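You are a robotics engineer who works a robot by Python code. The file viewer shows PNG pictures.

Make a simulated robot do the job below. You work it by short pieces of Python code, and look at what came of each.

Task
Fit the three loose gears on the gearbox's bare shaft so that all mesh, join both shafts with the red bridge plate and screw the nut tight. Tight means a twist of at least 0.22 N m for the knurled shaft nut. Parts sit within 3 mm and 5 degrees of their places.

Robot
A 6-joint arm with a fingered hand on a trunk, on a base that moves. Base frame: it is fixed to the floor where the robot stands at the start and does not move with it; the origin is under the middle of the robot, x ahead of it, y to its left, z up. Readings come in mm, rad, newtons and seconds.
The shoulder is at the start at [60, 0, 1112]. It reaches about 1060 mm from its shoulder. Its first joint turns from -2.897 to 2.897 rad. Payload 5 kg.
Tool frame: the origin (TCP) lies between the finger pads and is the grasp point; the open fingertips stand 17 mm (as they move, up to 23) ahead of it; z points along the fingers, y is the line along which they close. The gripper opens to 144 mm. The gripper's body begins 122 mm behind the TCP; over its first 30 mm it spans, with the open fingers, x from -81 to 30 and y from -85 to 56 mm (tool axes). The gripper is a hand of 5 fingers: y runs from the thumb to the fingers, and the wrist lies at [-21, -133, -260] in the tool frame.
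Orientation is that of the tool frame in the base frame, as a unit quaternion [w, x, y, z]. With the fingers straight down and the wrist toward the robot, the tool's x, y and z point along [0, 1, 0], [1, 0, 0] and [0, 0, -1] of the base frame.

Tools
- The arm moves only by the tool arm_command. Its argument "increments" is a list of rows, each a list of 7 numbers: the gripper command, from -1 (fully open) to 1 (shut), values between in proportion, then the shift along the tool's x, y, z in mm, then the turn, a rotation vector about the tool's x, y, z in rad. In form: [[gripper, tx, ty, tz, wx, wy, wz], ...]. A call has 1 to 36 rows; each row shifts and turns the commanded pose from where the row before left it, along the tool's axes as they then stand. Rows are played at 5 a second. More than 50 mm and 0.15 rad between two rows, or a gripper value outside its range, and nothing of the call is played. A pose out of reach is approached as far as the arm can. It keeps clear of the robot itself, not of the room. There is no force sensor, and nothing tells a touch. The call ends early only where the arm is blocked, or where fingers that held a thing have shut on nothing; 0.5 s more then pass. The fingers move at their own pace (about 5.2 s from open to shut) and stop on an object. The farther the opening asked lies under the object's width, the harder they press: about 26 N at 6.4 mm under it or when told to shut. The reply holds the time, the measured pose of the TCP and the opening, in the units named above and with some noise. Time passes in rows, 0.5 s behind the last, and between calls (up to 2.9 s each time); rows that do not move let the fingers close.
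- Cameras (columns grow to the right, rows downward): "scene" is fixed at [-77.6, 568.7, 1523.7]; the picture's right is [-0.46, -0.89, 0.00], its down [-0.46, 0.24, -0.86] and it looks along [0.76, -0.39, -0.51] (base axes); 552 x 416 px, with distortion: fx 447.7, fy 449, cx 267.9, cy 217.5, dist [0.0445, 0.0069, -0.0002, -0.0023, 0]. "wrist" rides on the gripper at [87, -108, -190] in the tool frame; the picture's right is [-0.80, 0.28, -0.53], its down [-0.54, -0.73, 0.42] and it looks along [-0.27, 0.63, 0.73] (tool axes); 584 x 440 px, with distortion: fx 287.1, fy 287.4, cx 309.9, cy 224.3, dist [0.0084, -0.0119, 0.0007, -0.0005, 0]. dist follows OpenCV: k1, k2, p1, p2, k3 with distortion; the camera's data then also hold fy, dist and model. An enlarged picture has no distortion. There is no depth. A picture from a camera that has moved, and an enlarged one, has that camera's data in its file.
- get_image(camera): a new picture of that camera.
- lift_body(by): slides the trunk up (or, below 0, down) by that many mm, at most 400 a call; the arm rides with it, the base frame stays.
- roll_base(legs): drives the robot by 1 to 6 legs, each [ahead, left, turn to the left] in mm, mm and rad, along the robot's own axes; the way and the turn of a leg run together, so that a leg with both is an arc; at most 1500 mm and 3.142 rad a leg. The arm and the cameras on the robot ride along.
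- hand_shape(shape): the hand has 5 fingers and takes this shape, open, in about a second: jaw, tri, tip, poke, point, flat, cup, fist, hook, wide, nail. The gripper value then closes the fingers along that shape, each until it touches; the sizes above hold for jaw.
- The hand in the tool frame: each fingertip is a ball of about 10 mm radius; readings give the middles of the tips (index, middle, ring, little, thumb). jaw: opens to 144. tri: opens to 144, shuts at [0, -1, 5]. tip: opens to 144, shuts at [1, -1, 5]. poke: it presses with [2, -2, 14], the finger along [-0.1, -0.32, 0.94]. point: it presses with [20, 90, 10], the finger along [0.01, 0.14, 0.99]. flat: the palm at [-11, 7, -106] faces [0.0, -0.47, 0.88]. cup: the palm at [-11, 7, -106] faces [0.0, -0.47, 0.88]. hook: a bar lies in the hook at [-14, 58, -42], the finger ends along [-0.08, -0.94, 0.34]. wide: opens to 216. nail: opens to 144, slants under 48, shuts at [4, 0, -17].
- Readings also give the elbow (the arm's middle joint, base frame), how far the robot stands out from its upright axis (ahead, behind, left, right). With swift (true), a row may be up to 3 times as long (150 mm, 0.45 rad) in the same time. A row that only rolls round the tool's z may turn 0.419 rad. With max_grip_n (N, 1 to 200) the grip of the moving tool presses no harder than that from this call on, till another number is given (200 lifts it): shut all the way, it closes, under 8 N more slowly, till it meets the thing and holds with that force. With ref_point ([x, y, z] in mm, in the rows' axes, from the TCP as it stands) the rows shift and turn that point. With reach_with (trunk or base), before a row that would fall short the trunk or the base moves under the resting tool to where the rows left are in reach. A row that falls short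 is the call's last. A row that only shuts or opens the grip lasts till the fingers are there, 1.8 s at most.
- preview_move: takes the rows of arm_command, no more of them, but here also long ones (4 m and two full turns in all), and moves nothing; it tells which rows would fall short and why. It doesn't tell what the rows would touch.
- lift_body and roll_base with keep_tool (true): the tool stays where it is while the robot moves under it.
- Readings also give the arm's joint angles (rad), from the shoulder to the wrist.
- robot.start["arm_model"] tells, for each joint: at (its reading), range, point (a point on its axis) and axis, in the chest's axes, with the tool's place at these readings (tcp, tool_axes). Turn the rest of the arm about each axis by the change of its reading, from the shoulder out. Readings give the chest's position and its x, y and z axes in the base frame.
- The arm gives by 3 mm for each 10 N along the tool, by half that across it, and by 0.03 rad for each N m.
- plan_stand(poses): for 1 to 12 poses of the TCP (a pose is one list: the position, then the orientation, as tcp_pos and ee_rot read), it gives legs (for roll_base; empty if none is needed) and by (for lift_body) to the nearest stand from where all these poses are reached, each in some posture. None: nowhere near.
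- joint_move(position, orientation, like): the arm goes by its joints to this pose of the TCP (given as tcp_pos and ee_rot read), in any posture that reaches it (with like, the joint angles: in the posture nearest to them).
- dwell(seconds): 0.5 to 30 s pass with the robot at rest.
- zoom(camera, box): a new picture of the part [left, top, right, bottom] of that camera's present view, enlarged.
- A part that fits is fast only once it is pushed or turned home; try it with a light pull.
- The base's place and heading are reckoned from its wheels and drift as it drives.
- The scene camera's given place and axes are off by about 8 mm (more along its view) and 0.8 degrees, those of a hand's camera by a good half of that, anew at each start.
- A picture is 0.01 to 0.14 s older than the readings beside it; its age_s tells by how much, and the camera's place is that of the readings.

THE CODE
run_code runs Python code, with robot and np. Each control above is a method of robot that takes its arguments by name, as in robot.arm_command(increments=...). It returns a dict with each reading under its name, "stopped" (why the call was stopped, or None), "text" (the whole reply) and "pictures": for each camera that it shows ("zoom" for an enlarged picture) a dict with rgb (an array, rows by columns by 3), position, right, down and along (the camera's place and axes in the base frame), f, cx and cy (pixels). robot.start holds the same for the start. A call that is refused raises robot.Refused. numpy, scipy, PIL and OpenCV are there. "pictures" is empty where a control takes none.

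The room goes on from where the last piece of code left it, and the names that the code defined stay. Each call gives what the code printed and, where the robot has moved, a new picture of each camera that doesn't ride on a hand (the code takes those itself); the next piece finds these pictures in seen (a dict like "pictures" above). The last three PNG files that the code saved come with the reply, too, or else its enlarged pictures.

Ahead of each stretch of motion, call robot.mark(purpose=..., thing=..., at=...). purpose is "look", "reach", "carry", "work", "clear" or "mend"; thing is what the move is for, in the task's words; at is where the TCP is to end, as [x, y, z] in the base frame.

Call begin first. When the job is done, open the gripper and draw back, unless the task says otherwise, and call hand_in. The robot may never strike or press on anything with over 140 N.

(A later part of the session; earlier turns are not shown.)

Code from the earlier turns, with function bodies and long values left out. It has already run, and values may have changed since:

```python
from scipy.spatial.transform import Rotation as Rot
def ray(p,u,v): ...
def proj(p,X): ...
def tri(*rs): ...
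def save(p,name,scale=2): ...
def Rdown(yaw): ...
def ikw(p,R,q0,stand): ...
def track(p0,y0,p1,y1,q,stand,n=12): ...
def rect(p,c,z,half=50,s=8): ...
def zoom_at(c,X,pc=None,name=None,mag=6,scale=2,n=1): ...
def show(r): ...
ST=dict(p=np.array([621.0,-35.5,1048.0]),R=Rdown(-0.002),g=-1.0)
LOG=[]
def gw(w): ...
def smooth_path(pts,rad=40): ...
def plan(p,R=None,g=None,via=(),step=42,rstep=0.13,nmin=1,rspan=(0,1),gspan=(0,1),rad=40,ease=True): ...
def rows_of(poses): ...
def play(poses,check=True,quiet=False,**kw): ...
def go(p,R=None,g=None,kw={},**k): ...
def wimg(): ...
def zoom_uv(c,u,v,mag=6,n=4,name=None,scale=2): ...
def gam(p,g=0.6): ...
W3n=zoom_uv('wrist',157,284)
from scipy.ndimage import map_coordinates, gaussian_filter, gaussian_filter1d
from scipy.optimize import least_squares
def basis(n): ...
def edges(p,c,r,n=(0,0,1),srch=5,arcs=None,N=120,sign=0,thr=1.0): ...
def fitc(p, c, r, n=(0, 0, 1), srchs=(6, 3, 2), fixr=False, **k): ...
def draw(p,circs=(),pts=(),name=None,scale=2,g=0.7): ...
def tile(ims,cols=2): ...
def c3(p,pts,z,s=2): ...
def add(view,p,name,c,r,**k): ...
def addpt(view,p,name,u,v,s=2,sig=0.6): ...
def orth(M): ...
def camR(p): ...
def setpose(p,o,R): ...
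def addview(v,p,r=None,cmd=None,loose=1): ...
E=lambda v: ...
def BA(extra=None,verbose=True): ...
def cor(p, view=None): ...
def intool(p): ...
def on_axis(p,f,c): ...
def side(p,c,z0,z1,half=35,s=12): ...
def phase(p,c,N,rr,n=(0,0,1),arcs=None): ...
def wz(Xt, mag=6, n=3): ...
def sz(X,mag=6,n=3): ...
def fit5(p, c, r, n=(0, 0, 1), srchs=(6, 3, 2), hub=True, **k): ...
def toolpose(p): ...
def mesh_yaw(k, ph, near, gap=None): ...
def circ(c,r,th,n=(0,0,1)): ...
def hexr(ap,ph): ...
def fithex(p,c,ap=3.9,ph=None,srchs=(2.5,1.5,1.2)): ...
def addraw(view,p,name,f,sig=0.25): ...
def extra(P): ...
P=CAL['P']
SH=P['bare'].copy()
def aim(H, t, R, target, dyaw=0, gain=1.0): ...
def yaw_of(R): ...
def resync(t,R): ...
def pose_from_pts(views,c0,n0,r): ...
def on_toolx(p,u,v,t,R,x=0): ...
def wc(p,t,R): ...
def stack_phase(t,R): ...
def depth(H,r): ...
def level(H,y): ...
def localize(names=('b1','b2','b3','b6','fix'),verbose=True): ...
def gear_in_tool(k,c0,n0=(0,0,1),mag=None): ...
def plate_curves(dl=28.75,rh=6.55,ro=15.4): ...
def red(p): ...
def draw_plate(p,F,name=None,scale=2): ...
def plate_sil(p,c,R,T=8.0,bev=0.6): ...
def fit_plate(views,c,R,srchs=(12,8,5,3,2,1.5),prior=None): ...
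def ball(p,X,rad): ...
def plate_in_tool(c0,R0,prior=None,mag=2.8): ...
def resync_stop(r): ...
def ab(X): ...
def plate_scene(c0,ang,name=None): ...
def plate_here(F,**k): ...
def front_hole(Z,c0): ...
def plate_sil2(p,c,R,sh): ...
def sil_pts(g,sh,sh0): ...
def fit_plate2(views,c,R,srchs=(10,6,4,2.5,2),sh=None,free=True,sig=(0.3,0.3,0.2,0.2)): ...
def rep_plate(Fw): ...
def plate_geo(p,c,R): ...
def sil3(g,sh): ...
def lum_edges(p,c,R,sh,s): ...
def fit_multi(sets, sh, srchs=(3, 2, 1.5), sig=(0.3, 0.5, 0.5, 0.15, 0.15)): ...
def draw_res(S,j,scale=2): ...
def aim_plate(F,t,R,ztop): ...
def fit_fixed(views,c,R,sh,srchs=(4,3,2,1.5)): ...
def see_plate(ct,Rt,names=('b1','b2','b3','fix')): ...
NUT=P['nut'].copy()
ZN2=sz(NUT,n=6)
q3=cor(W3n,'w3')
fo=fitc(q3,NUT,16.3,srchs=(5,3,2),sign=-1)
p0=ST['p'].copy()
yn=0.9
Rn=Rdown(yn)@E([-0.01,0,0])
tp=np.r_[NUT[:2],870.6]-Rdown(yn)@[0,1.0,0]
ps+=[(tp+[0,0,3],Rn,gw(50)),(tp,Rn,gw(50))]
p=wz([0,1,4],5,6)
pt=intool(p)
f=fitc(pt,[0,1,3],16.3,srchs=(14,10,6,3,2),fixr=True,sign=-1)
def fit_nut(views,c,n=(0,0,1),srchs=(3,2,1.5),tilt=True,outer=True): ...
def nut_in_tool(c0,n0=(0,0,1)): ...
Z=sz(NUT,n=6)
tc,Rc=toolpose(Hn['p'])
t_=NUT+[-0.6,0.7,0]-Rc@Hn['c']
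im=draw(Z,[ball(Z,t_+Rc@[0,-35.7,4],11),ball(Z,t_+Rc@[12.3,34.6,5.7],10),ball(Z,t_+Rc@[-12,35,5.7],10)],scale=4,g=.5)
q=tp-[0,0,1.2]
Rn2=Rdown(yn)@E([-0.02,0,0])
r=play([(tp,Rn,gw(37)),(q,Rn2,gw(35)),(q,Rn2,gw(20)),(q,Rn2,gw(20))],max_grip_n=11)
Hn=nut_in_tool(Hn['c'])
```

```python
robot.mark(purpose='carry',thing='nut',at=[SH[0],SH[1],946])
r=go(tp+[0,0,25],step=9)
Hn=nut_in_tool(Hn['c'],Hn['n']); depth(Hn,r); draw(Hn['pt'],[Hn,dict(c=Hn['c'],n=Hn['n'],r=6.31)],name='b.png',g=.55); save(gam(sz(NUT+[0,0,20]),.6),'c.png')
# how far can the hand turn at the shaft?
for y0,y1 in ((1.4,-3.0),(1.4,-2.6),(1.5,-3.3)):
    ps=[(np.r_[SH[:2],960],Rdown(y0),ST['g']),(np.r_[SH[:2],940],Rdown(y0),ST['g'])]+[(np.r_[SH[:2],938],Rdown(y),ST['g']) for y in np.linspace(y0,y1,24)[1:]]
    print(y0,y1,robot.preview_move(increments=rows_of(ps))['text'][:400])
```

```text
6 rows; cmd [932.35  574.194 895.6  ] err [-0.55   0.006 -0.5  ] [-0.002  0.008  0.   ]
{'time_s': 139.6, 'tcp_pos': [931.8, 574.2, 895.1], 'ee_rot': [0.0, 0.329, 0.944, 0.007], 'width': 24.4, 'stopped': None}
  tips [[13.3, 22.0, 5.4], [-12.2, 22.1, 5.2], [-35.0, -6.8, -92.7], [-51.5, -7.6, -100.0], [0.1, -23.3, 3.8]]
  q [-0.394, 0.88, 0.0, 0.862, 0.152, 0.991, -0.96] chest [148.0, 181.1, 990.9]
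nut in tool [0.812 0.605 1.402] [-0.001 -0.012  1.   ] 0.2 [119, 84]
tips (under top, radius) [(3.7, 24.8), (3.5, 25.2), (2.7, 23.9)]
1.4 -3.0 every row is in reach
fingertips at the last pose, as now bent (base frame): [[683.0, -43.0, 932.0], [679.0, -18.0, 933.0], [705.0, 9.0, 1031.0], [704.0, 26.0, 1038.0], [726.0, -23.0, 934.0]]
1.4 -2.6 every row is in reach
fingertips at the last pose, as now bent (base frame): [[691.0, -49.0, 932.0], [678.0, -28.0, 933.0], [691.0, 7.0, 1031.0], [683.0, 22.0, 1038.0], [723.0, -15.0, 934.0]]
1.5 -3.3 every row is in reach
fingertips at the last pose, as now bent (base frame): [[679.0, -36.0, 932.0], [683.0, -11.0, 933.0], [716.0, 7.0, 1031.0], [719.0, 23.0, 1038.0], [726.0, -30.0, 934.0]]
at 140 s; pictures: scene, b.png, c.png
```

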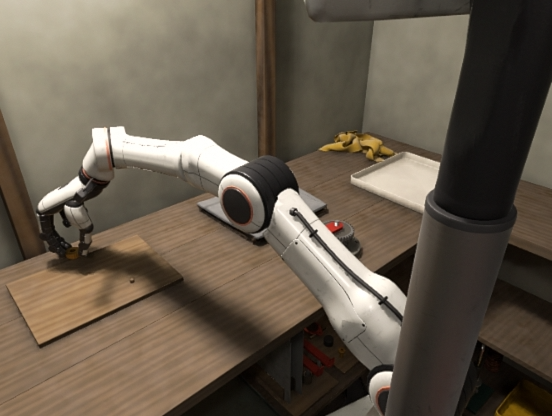

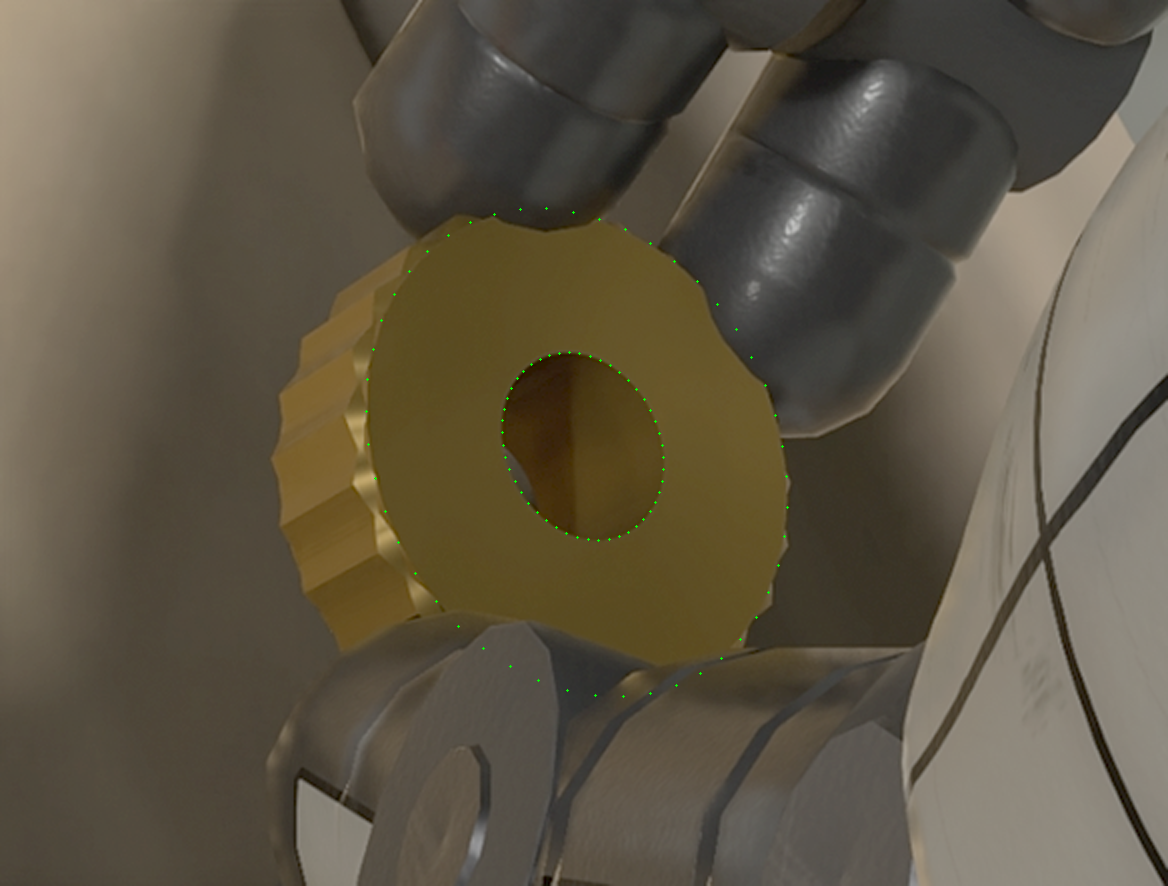

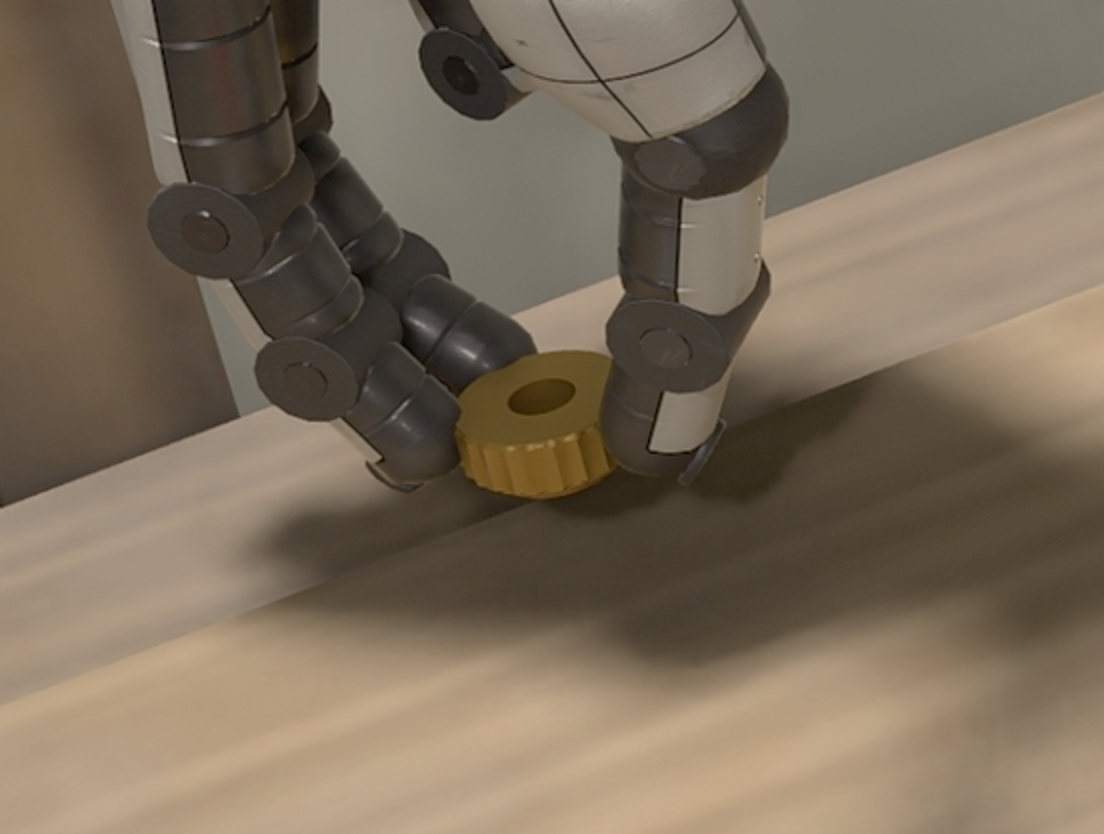

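```python
Y0=1.4; R=level(Hn,Y0); tt=np.r_[SH[:2],950]-R@Hn['c']-[-0.8,0.5,-0.5]
ps=plan(tt,R,via=[[925,555,972],tt+[5,14,18]],step=42,rspan=(0.05,0.88),rad=22)
r=play(ps)
def see_nut(Hn,names=('b1','b2','b3','b4','b5','b6','fix'),pics=True):
    Hn=nut_in_tool(Hn['c'],Hn['n']); t,R=localize(names); c=t+R@Hn['c']; Z=sz(c-[0,0,10],n=6)
    try:
        f=fitc(Z,c,6.31,srchs=(5,3,2),sign=1); pw=wc(Hn['p'],t,R); X,e=tri(ray(Z,*f['uv']),ray(pw,*proj(pw,c)[0]))
        print('nut by wrist',c-[SH[0],SH[1],0],'two rays',X-[SH[0],SH[1],0],round(2*e[0],2),'r',round(f['r'],2),round(f['res'],2),'z on axis',on_axis(Z,f,SH),'up',-R@Hn['n']); Hn['X']=X
    except Exception as ex: print('nut by wrist',c-[SH[0],SH[1],0],'up',-R@Hn['n']); Hn['X']=c
    if pics: draw(Z,[dict(c=c,r=6.31,m=24)],name='c.png'); draw(intool(wz(Hn['c'],3)),[Hn],name='a.png',g=.6)
    return Hn,t,R
Hn,t_,R_=see_nut(Hn); depth(Hn,r)
```

```text
20 rows; cmd [705.626 -27.227 951.894] err [-2.326 -1.873 -0.494] [ 0.002  0.002 -0.001]
{'time_s': 144.6, 'tcp_pos': [703.3, -29.1, 951.4], 'ee_rot': [-0.001, 0.086, 0.996, 0.007], 'width': 25.0, 'stopped': None}
  tips [[13.3, 22.0, 5.4], [-12.2, 22.1, 5.2], [-36.2, -5.9, -92.1], [-51.5, -7.6, -100.0], [1.7, -23.3, 3.7]]
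  q [0.611, 0.478, 0.0, 1.374, -0.054, 1.958, -2.726] chest [149.6, 178.9, 991.9]
nut in tool [1.083 1.244 2.069] [-0.013 -0.024  1.   ] 0.1 [120, 89]
localize ['b2', 'b3', 'b5'] d [ 0.222  0.91  -0.694] maxres 0.99 tool-cmd [-1.429 -0.556 -1.236] [0.003 0.006 0.001]
nut by wrist [ -0.8    -0.366 948.614] two rays [ -1.339  -0.881 949.592] 0.01 r 6.32 0.05 z on axis (np.float64(949.28), np.float64(6.32), 1.51) up [-0.004  0.011  1.   ]
tips (under top, radius) [(2.7, 24.2), (2.8, 24.8), (2.2, 24.5)]
at 145 s; pictures: scene, c.png, a.png
```

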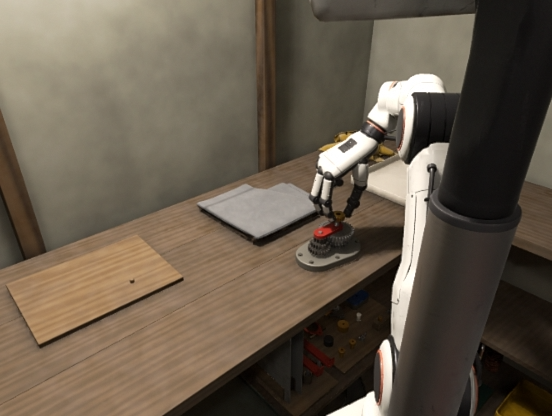

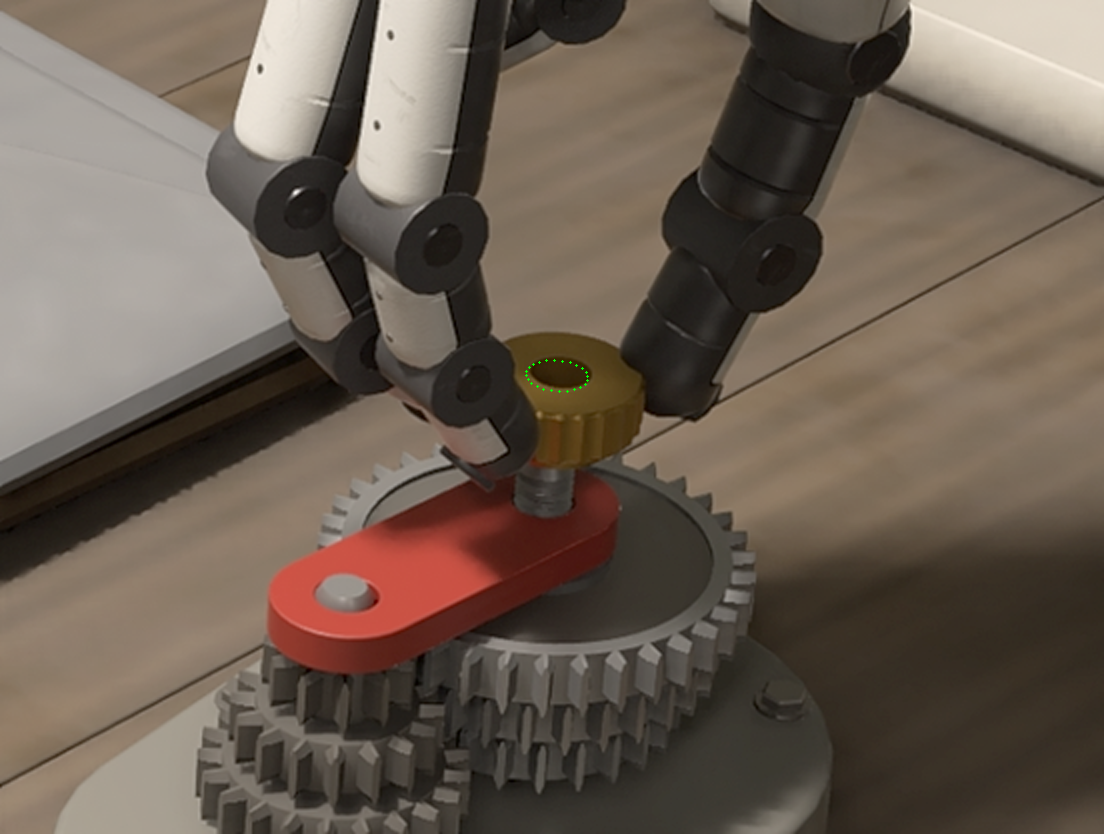

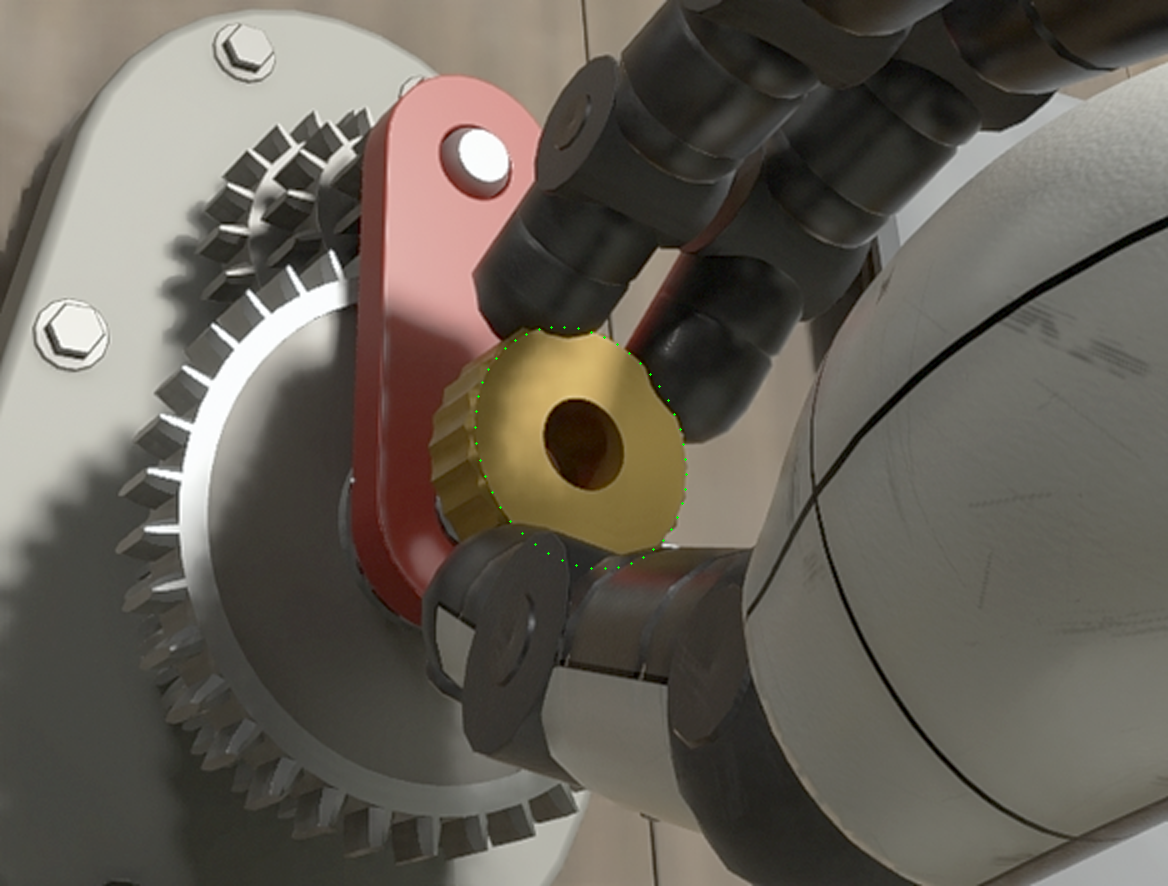

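```python
cn=R_.T@(Hn['X']-t_)*0.8+Hn['c']*0.2; print(cn)
p2,R2=aim(dict(c=cn,n=Hn['n']),t_,R_,[SH[0],SH[1],942.0],0,gain=0.7)
p1=np.r_[p2[:2],ST['p'][2]-2]
r=play([(p1,R2,ST['g'])]+[(p1+(p2-p1)*f_,R2,ST['g']) for f_ in (0.3,0.55,0.8,1)])
Hn,t_,R_=see_nut(Hn); depth(Hn,r)
```

```text
[1.444 0.777 1.283]
part at [ -1.231  -0.778 949.397] up [-0.004  0.011  1.   ] dyaw 0
5 rows; cmd [706.86  -26.459 944.486] err [-1.86  -0.541  0.614] [-0.001  0.005 -0.003]
{'time_s': 145.9, 'tcp_pos': [705.0, -27.0, 945.1], 'ee_rot': [-0.004, 0.087, 0.996, 0.009], 'width': 25.1, 'stopped': None}
  tips [[13.3, 22.0, 5.4], [-12.2, 22.1, 5.2], [-36.2, -5.9, -92.1], [-51.5, -7.6, -100.0], [1.7, -23.3, 3.7]]
  q [0.607, 0.492, 0.0, 1.374, -0.047, 1.95, -2.723] chest [149.5, 178.7, 991.9]
nut in tool [1.098 1.052 2.241] [-0.005 -0.028  1.   ] 0.09 [120, 83]
localize ['b2', 'b3', 'b5'] d [ 0.251  0.021 -1.614] maxres 1.62 tool-cmd [-1.217 -0.28  -1.082] [ 0.002  0.006 -0.   ]
nut by wrist [  0.594   0.51  941.198] two rays [  0.275   0.132 942.183] 0.42 r 6.25 0.09 z on axis (np.float64(942.43), np.float64(6.24), 0.42) up [0.007 0.006 1.   ]
tips (under top, radius) [(2.5, 24.3), (2.4, 25.0), (2.1, 24.3)]
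at 146 s; pictures: scene, c.png, a.png
```

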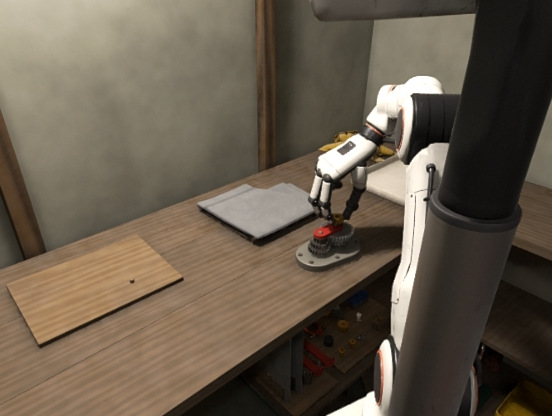

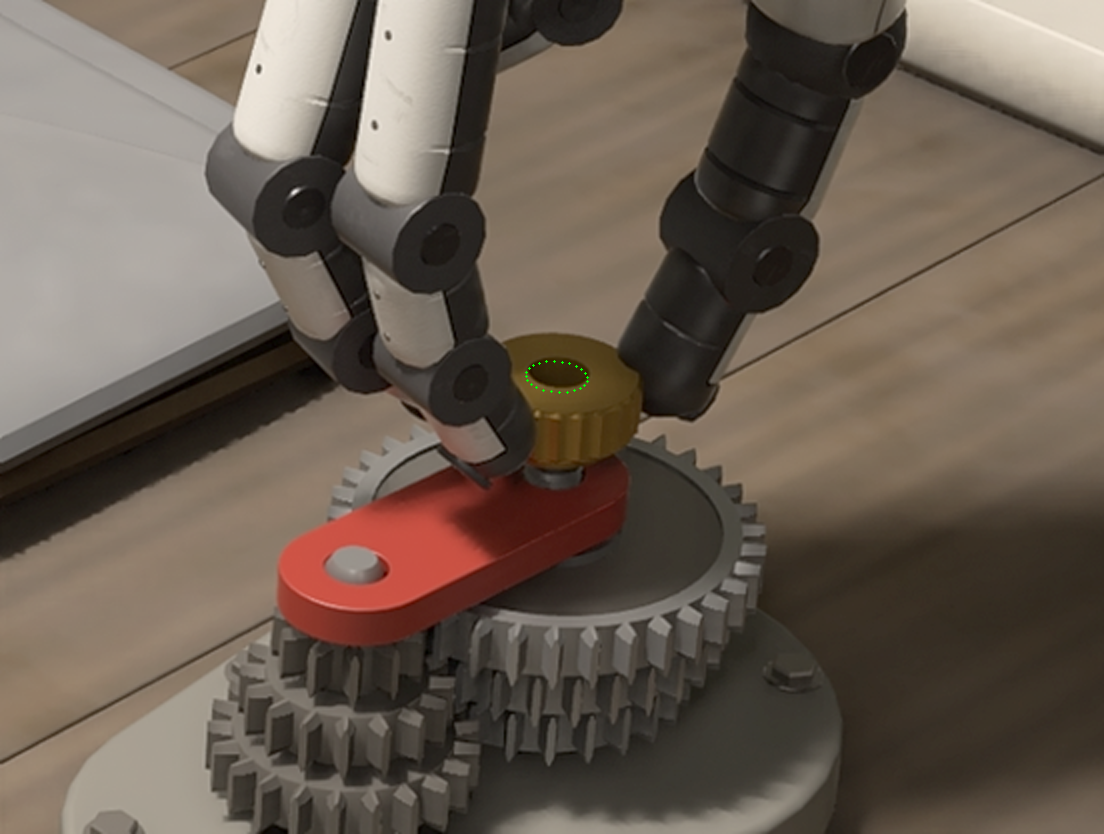

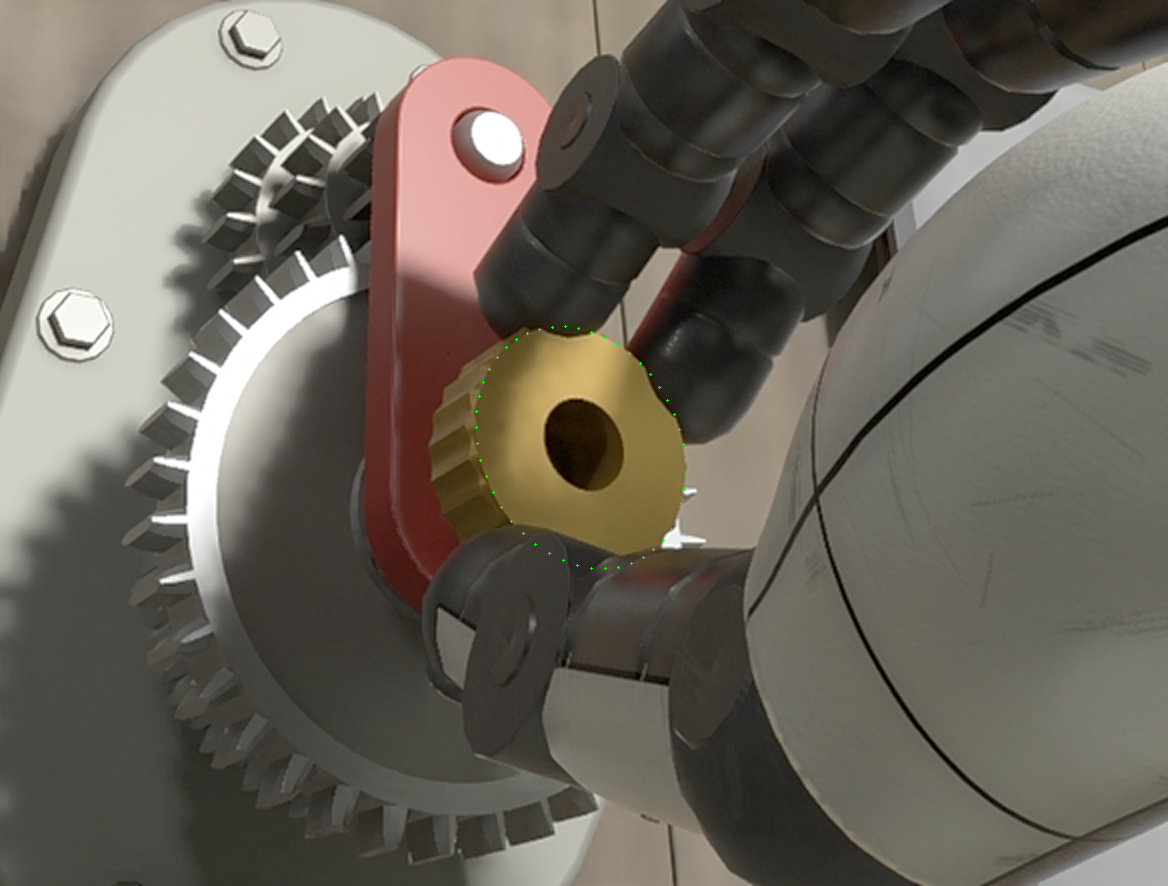

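```python
OFFR=np.array([0.002,0.005,0.0]); OFFP=np.array([-1.2,0.2,-0.9])
cn=np.array([1.35,0.8,1.4]); nn_=np.array([-0.008,-0.026,1.]); nn_/=np.linalg.norm(nn_)
def nut_pose(y,ztop,cn=None,nn=None):
    cn=globals()['cn'] if cn is None else cn; nn=nn_ if nn is None else nn
    R=level(dict(n=nn),y); return np.r_[SH[:2],ztop]-R@cn-OFFP,E(-OFFR)@R
def stroke(y0,y1,z0,z1,g,rstep=0.145):
    n=1
    while True:
        v=np.minimum(np.minimum(np.arange(n)+0.8,n-np.arange(n)-0.2),1.8); f=np.cumsum(v)/v.sum()
        if v.max()/v.sum()*abs(y1-y0)<=rstep: break
        n+=1
    return [(*nut_pose(y0+(y1-y0)*a,z0+(z1-z0)*a),g) for a in f]
def knurl_phase(Hn):
    pt=Hn['pt']; th=np.linspace(np.radians(-75),np.radians(20),400); g=gam(pt,.6)[...,0].astype(float)
    v=np.mean([map_coordinates(g,proj(pt,circ(Hn['c']+Hn['n']*h,17.1,th,Hn['n']))[:,::-1].T,order=1) for h in (3,5,7,9)],0)
    m=th>np.radians(-38); v=(v-gaussian_filter1d(v,30))[m]; return np.angle(np.sum(v*np.hanning(m.sum())*np.exp(24j*th[m])))/24
print('knurl',knurl_phase(Hn))
robot.mark(purpose='work',thing='nut',at=[SH[0],SH[1],941])
r=play(stroke(1.4,0.1,941.6,939.2,ST['g']),max_grip_n=13)
Hn,t_,R_=see_nut(Hn,('b1','b2','b3','fix')); depth(Hn,r); print('knurl',knurl_phase(Hn))
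```

```text
knurl -0.015434811412070924
11 rows; cmd [704.634 -27.614 941.468] err [-2.634 -1.086  1.932] [-0.001  0.002  0.   ]
{'time_s': 148.6, 'tcp_pos': [702.0, -28.7, 943.4], 'ee_rot': [0.008, 0.671, 0.742, 0.012], 'width': 24.0, 'stopped': None}
  tips [[12.3, 22.3, 6.1], [-12.2, 22.1, 5.2], [-36.2, -5.9, -92.1], [-51.5, -7.6, -100.0], [1.7, -23.3, 3.7]]
  q [0.597, 0.019, 0.0, 2.009, 0.482, 0.799, -1.354] chest [148.2, 179.5, 992.8]
nut in tool [1.071 0.889 1.678] [-0.001 -0.029  1.   ] 0.16 [120, 81]
localize ['b1', 'b2', 'b3', 'fix'] d [ 0.044  0.112 -0.15 ] maxres 1.07 tool-cmd [-1.659  0.662  0.991] [-0.002 -0.     0.001]
nut by wrist [ -0.328   0.191 940.813] two rays [ -0.311   0.139 940.745] 0.08 r 6.22 0.04 z on axis (np.float64(940.54), np.float64(6.22), 0.11) up [-0.001 -0.003  1.   ]
tips (under top, radius) [(3.8, 24.3), (2.9, 25.1), (2.7, 24.1)]
knurl -0.046706175713598835
at 149 s; pictures: scene, c.png, a.png
```

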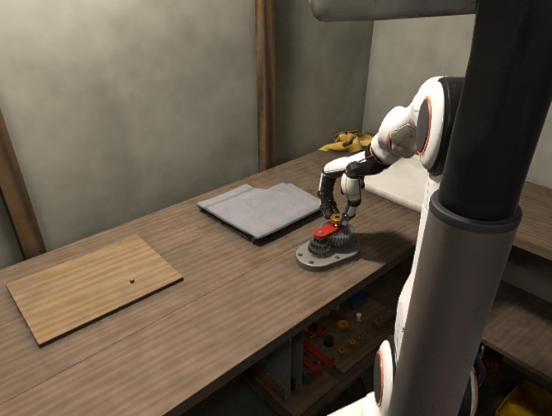

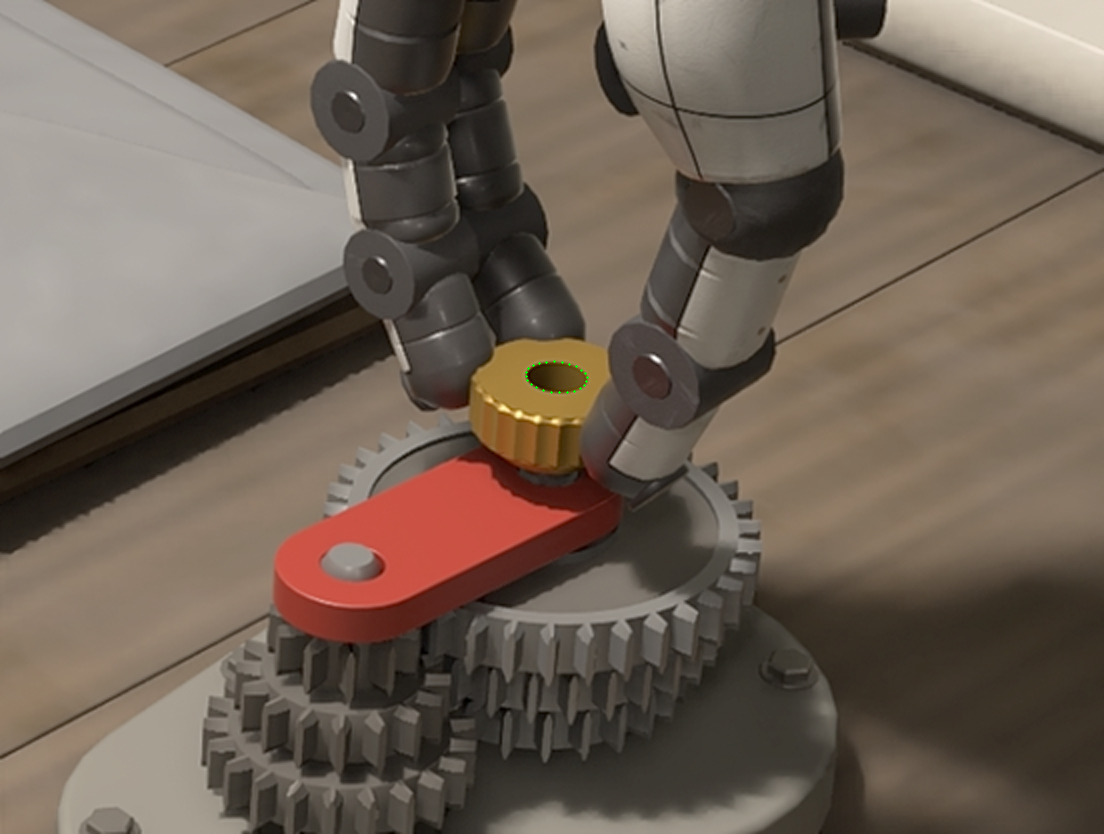

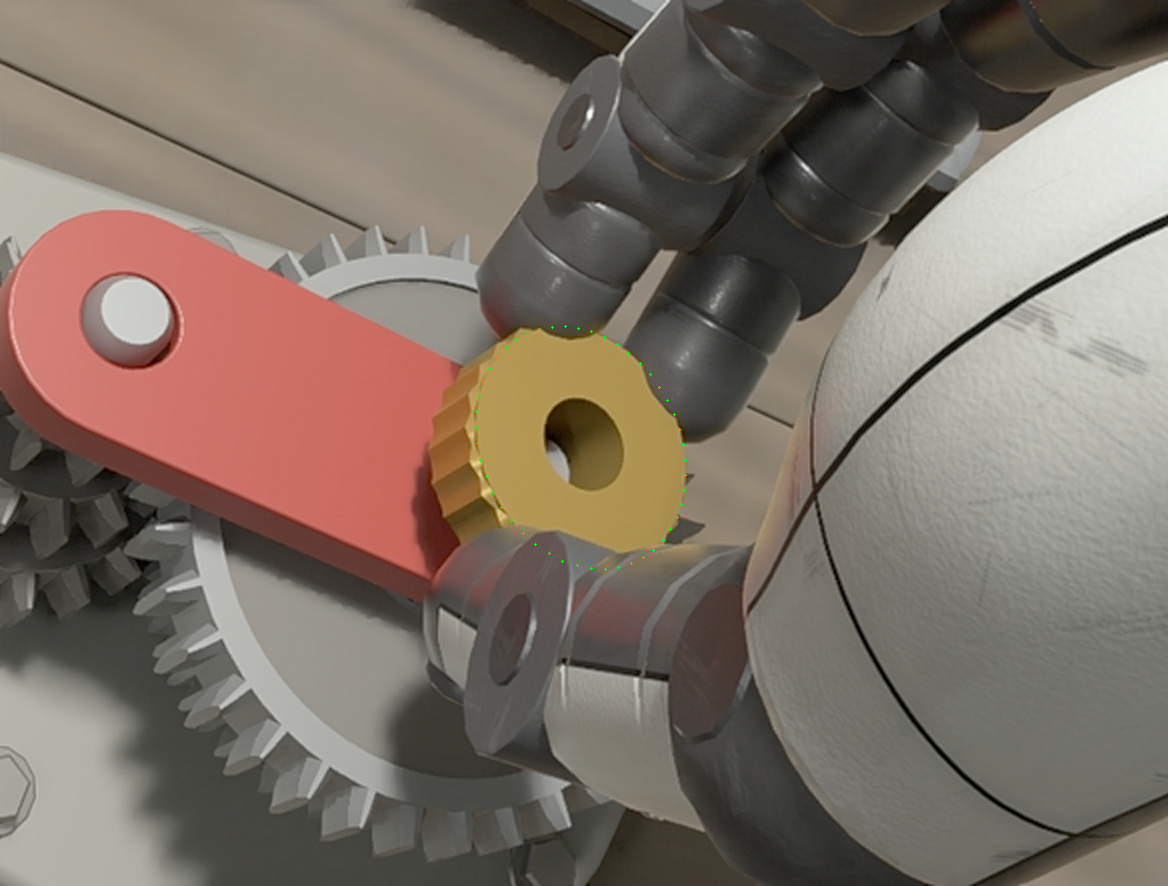

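```python
OFFP=np.array([-1.5,0.5,-0.7]); cn=np.array([1.1,0.85,1.6]); nn_=np.array([-0.003,-0.028,1.]); nn_/=np.linalg.norm(nn_)
r=play(stroke(0.1,-2.9,939.4,938.6,ST['g']))
Hn,t_,R_=see_nut(Hn); depth(Hn,r); print('knurl',knurl_phase(Hn))
```

```text
22 rows; cmd [706.234 -25.189 940.872] err [-1.534 -0.911  1.228] [-0.01   0.    -0.009]
{'time_s': 153.5, 'tcp_pos': [704.7, -26.1, 942.1], 'ee_rot': [0.015, 0.784, -0.62, -0.002], 'width': 24.8, 'stopped': None}
  tips [[12.2, 20.7, 5.4], [-12.6, 21.2, 4.8], [-36.2, -5.9, -92.1], [-51.5, -7.6, -100.0], [0.0, -23.9, 4.0]]
  q [0.23, 0.611, 0.0, 1.199, -1.295, 2.496, 1.682] chest [148.9, 179.6, 991.3]
nut in tool [ 0.581 -0.108  2.032] [-0.009 -0.025  1.   ] 0.13 [116, 83]
localize ['b1', 'b4', 'b6', 'fix'] d [-0.548  2.112 -0.337] maxres 0.39 tool-cmd [-1.885 -0.192  0.666] [-0.011  0.002 -0.008]
nut by wrist [  0.411   0.009 939.514] two rays [  0.316  -0.183 939.576] 0.44 r 6.28 0.04 z on axis (np.float64(939.83), np.float64(6.28), 0.17) up [0.001 0.007 1.   ]
tips (under top, radius) [(2.7, 23.9), (2.3, 25.1), (2.6, 23.7)]
knurl 0.03762665228654074
at 154 s; pictures: scene, c.png, a.png
```

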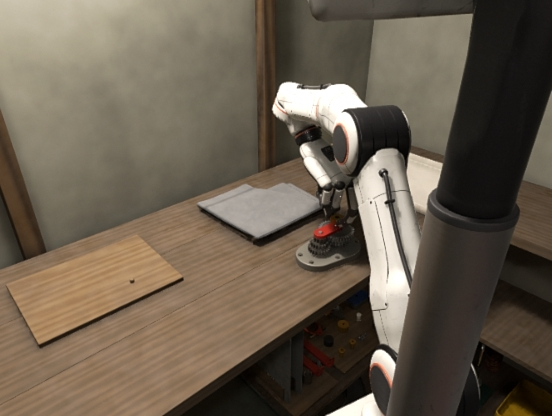

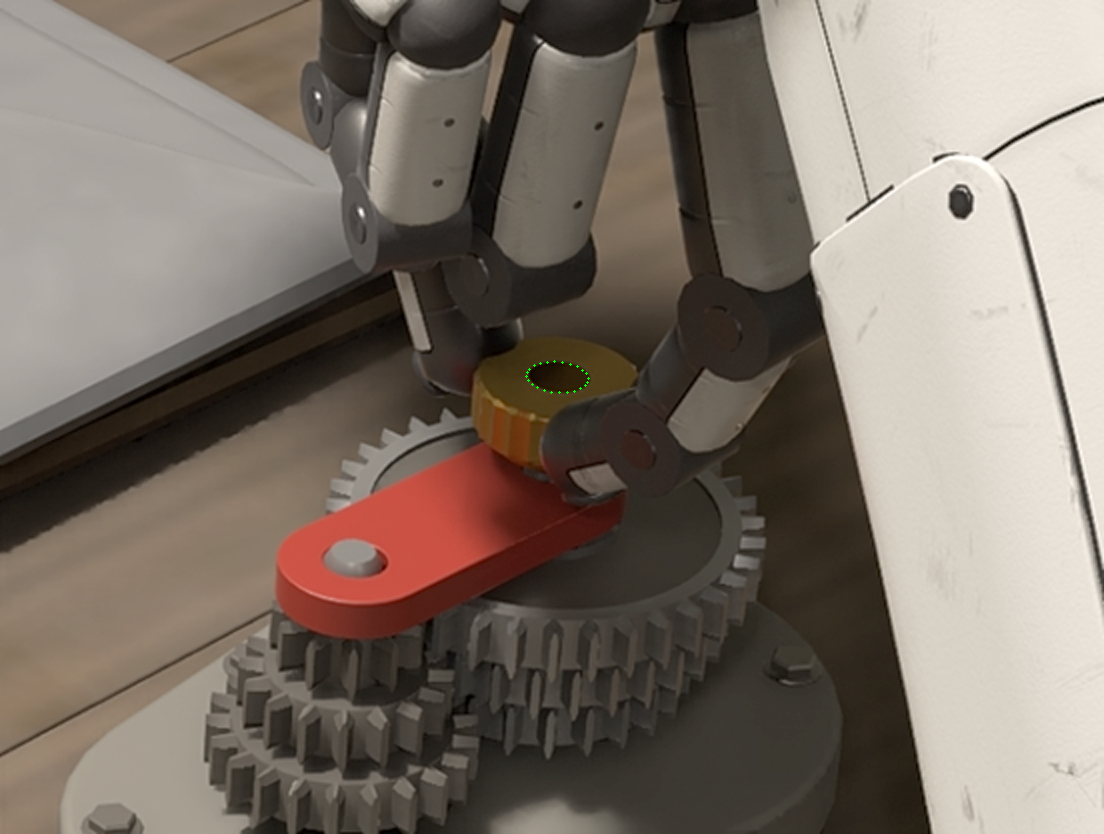

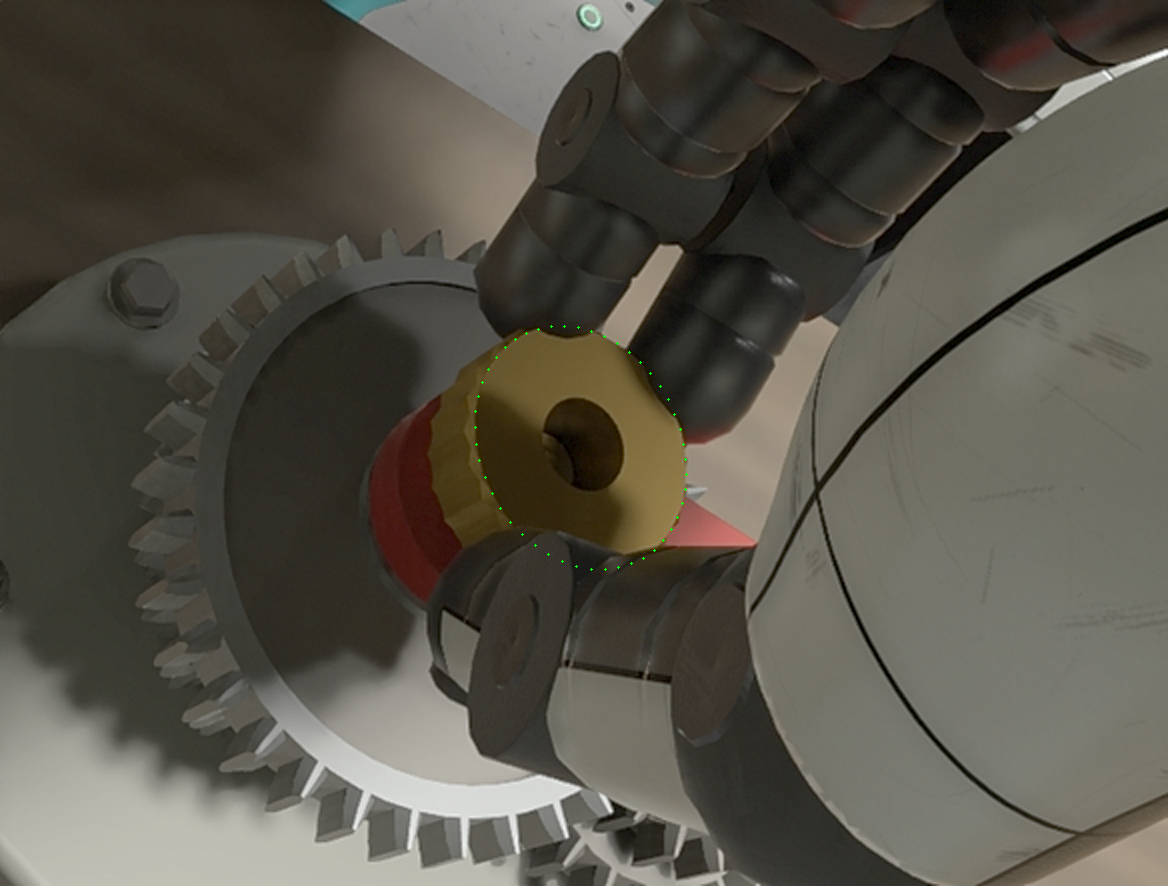

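```python
Hn,t_,R_=see_nut(Hn)
Z=sz(np.r_[SH[:2],925],n=6); save(Z['rgb'],'b.png') if False else None
print(LOG[-1][2])
```

```text
nut in tool [ 0.615 -0.146  1.955] [-0.008 -0.024  1.   ] 0.13 [117, 88]
localize ['b1', 'b4', 'b6', 'fix'] d [-0.545  2.108 -0.334] maxres 0.38 tool-cmd [-1.883 -0.196  0.669] [-0.011  0.002 -0.008]
nut by wrist [  0.46   -0.017 939.593] two rays [  0.314  -0.186 939.58 ] 0.43 r 6.28 0.04 z on axis (np.float64(939.83), np.float64(6.28), 0.17) up [0.001 0.009 1.   ]
{'stopped': None, 'text': "time_s: 153.5\ntcp_pos: [704.7, -26.1, 942.1]\nee_rot: [0.015, 0.784, -0.62, -0.002]\nwidth: 24.8\nshape: tri\nfingertips: [[12.2, 20.7, 5.4], [-12.6, 21.2, 4.8], [-36.2, -5.9, -92.1], [-51.5, -7.6, -100.0], [0.0, -23.9, 4.0]]\njoint angles: [0.23, 0.611, 0.0, 1.199, -1.295, 2.496, 1.682]\nelbow: [435.1, 122.5, 1258.9]\njoints allow a turn about the tool's z of: [1.396, -2.269]\ntrunk travel left (down, up): [-401.0, 189.0]\nrobot x, y, heading: [150.1, 178.9, -0.003]\nstands out: [751.0, 319.0, 319.0, 319.0]\nchest position: [148.9, 179.6, 991.3]\nchest axes: [[1.0, -0.002, -0.0018], [0.002, 1.0, 0.0002], [0.0018, -0.0002, 1.0]]", 'time_s': 153.5, 'tcp_pos': [704.7, -26.1, 942.1], 'ee_rot': [0.015, 0.784, -0.62, -0.002], 'width': 24.8, 'shape': 'tri', 'fingertips': [[12.2, 20.7, 5.4], [-12.6, 21.2, 4.8], [-36.2, -5.9, -92.1], [-51.5, -7.6, -100.0], [0.0, -23.9, 4.0]], 'joint angles': [0.23, 0.611, 0.0, 1.199, -1.295, 2.496, 1.682], 'elbow': [435.1, 122.5, 1258.9], "joints allow a turn about the tool's z of": [1.396, -2.269], 'trunk travel left (down, up)': [-401.0, 189.0], 'robot x, y, heading': [150.1, 178.9, -0.003], 'stands out': [751.0, 319.0, 319.0, 319.0], 'chest position': [148.9, 179.6, 991.3], 'chest axes': [[1.0, -0.002, -0.0018], [0.002, 1.0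, 0.0002], [0.0018, -0.0002, 1.0]]}
at 154 s; pictures: c.png, a.png
```

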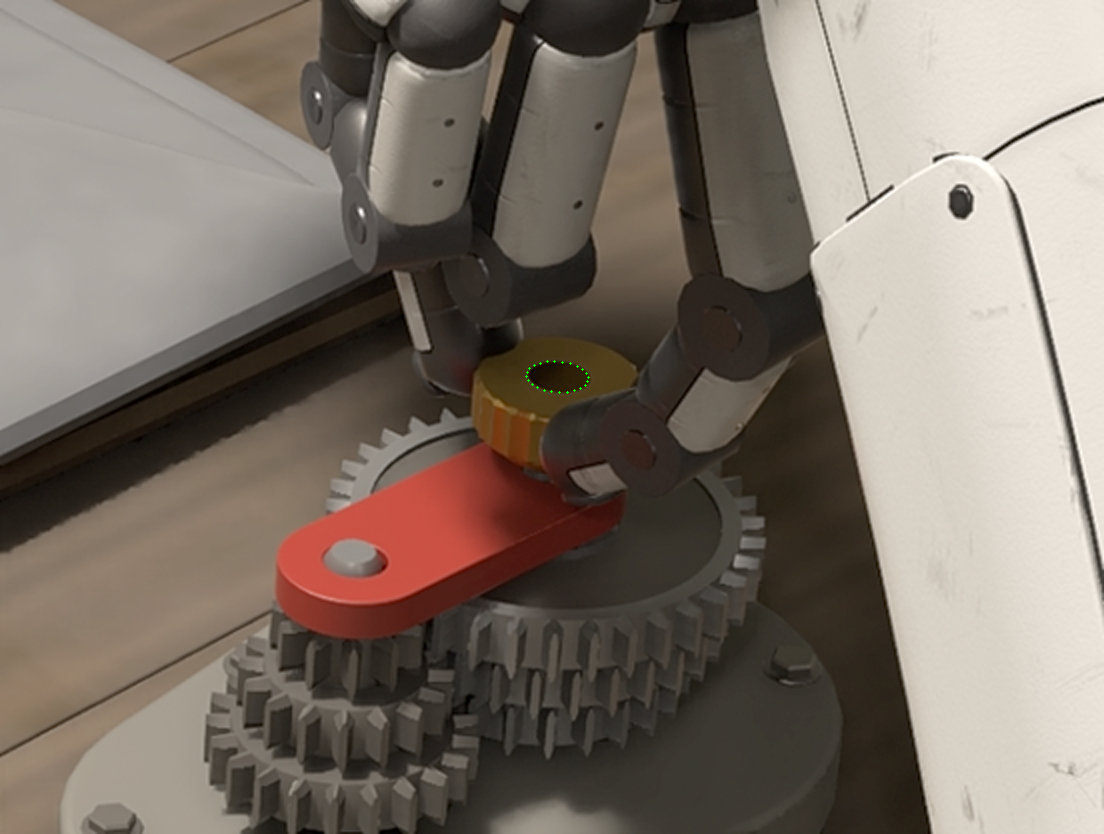

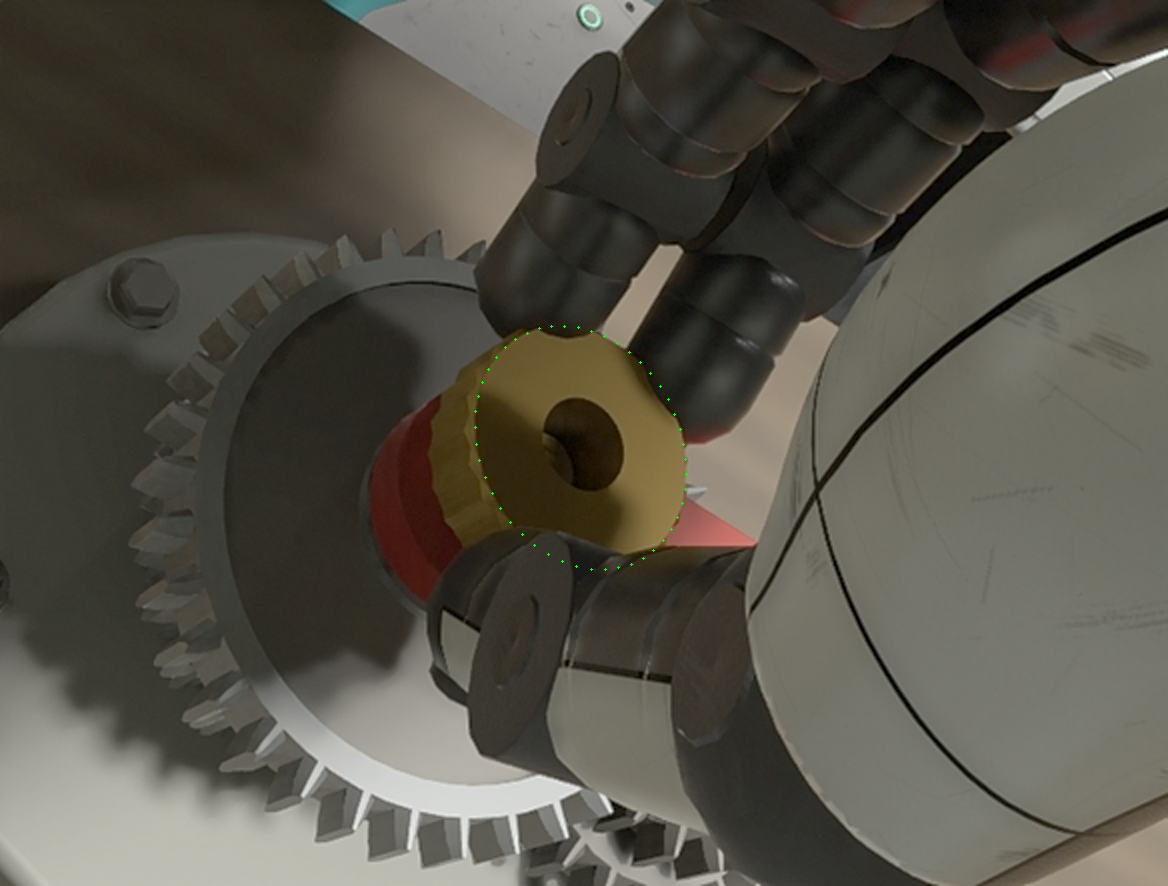

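```python
_rows_of=rows_of
def rows_of(poses):
    return [[0.0 if abs(a)<1e-9 else a for a in row] for row in _rows_of(poses)]
def windback(y0,y1,ztop,w=44,rate=0.3):
    g=gw(w); p,R=ST['p'].copy(),ST['R'].copy(); poses=[(p,R,g)]
    tot=(y1-y0)-0.17; n=1
    while True:
        v=np.minimum(np.minimum(np.arange(n)+0.8,n-np.arange(n)+0.9),2.6)
        if v.max()/v.sum()*tot<=rate: break
        n+=1
    for a in np.cumsum(v)/v.sum(): poses.append((p,R@E([0,0,-tot*a]),g))
    pe,Re=nut_pose(y1,ztop); Rl=poses[-1][1]; rv=Rot.from_matrix(Re@Rl.T).as_rotvec()
    for a in (0.7,1): poses.append((p+(pe-p)*a,E(rv*a)@Rl,g))
    return poses
cn=np.array([0.7,0.2,1.4])
ps=windback(-2.9,1.45,939.6)
print(np.round(rows_of(ps),3))
robot.mark(purpose="reach",thing="knurled shaft nut",at=[float(a) for a in ps[-1][0]])
r=play(ps)
Hn['c']=cn.copy()
Hn,t_,R_=see_nut(Hn); depth(Hn,r)
```

```text
[[ 0.389  0.     0.     0.     0.     0.     0.   ]
 [ 0.389  0.     0.     0.     0.     0.    -0.087]
 [ 0.389  0.     0.     0.     0.     0.    -0.196]
 [ 0.389  0.     0.     0.     0.     0.    -0.284]
 [ 0.389  0.     0.     0.     0.     0.    -0.284]
 [ 0.389  0.     0.     0.     0.     0.    -0.284]
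 [ 0.389  0.     0.     0.     0.     0.    -0.284]
 [ 0.389  0.     0.     0.     0.     0.    -0.284]
 [ 0.389  0.     0.     0.     0.     0.    -0.284]
 [ 0.389  0.     0.     0.     0.     0.    -0.284]
 [ 0.389  0.     0.     0.     0.     0.    -0.284]
 [ 0.389  0.     0.     0.     0.     0.    -0.284]
 [ 0.389  0.     0.     0.     0.     0.    -0.284]
 [ 0.389  0.     0.     0.     0.     0.    -0.284]
 [ 0.389  0.     0.     0.     0.     0.    -0.284]
 [ 0.389  0.     0.     0.     0.     0.    -0.284]
 [ 0.389  0.     0.     0.     0.     0.    -0.207]
 [ 0.389 -0.358 -1.075 -0.561 -0.03  -0.013 -0.119]
 [ 0.389 -0.101 -0.469 -0.253 -0.013 -0.006 -0.051]]
19 rows; cmd [706.3   -26.798 941.692] err [-1.4   -1.302 -0.092] [ 0.008  0.003 -0.003]
{'time_s': 159.1, 'tcp_pos': [704.9, -28.1, 941.6], 'ee_rot': [0.0, 0.062, 0.998, 0.017], 'width': 44.5, 'stopped': None}
  tips [[13.0, 31.6, 6.7], [-13.8, 31.8, 4.3], [-35.0, -10.4, -77.9], [-52.2, -12.3, -88.1], [0.4, -33.9, 3.6]]
  q [0.609, 0.506, 0.0, 1.363, -0.065, 1.986, -2.787] chest [149.1, 179.9, 992.1]
nut in tool [ 0.187 -0.022  2.191] [ 0.003 -0.035  0.999] 0.08 [120, 111]
localize ['b5', 'fix'] d [-0.408  1.524 -0.36 ] maxres 0.4 tool-cmd [-2.076  0.763 -0.104] [ 0.009  0.004 -0.005]
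nut by wrist [ -0.09    0.02  939.398] two rays [ -0.219  -0.146 939.79 ] 0.16 r 6.28 0.05 z on axis (np.float64(939.8), np.float64(6.27), 0.19) up [ 0.006 -0.001  1.   ]
tips (under top, radius) [(3.4, 34.2), (0.9, 34.8), (2.6, 33.8)]
at 159 s; pictures: scene, c.png, a.png
```

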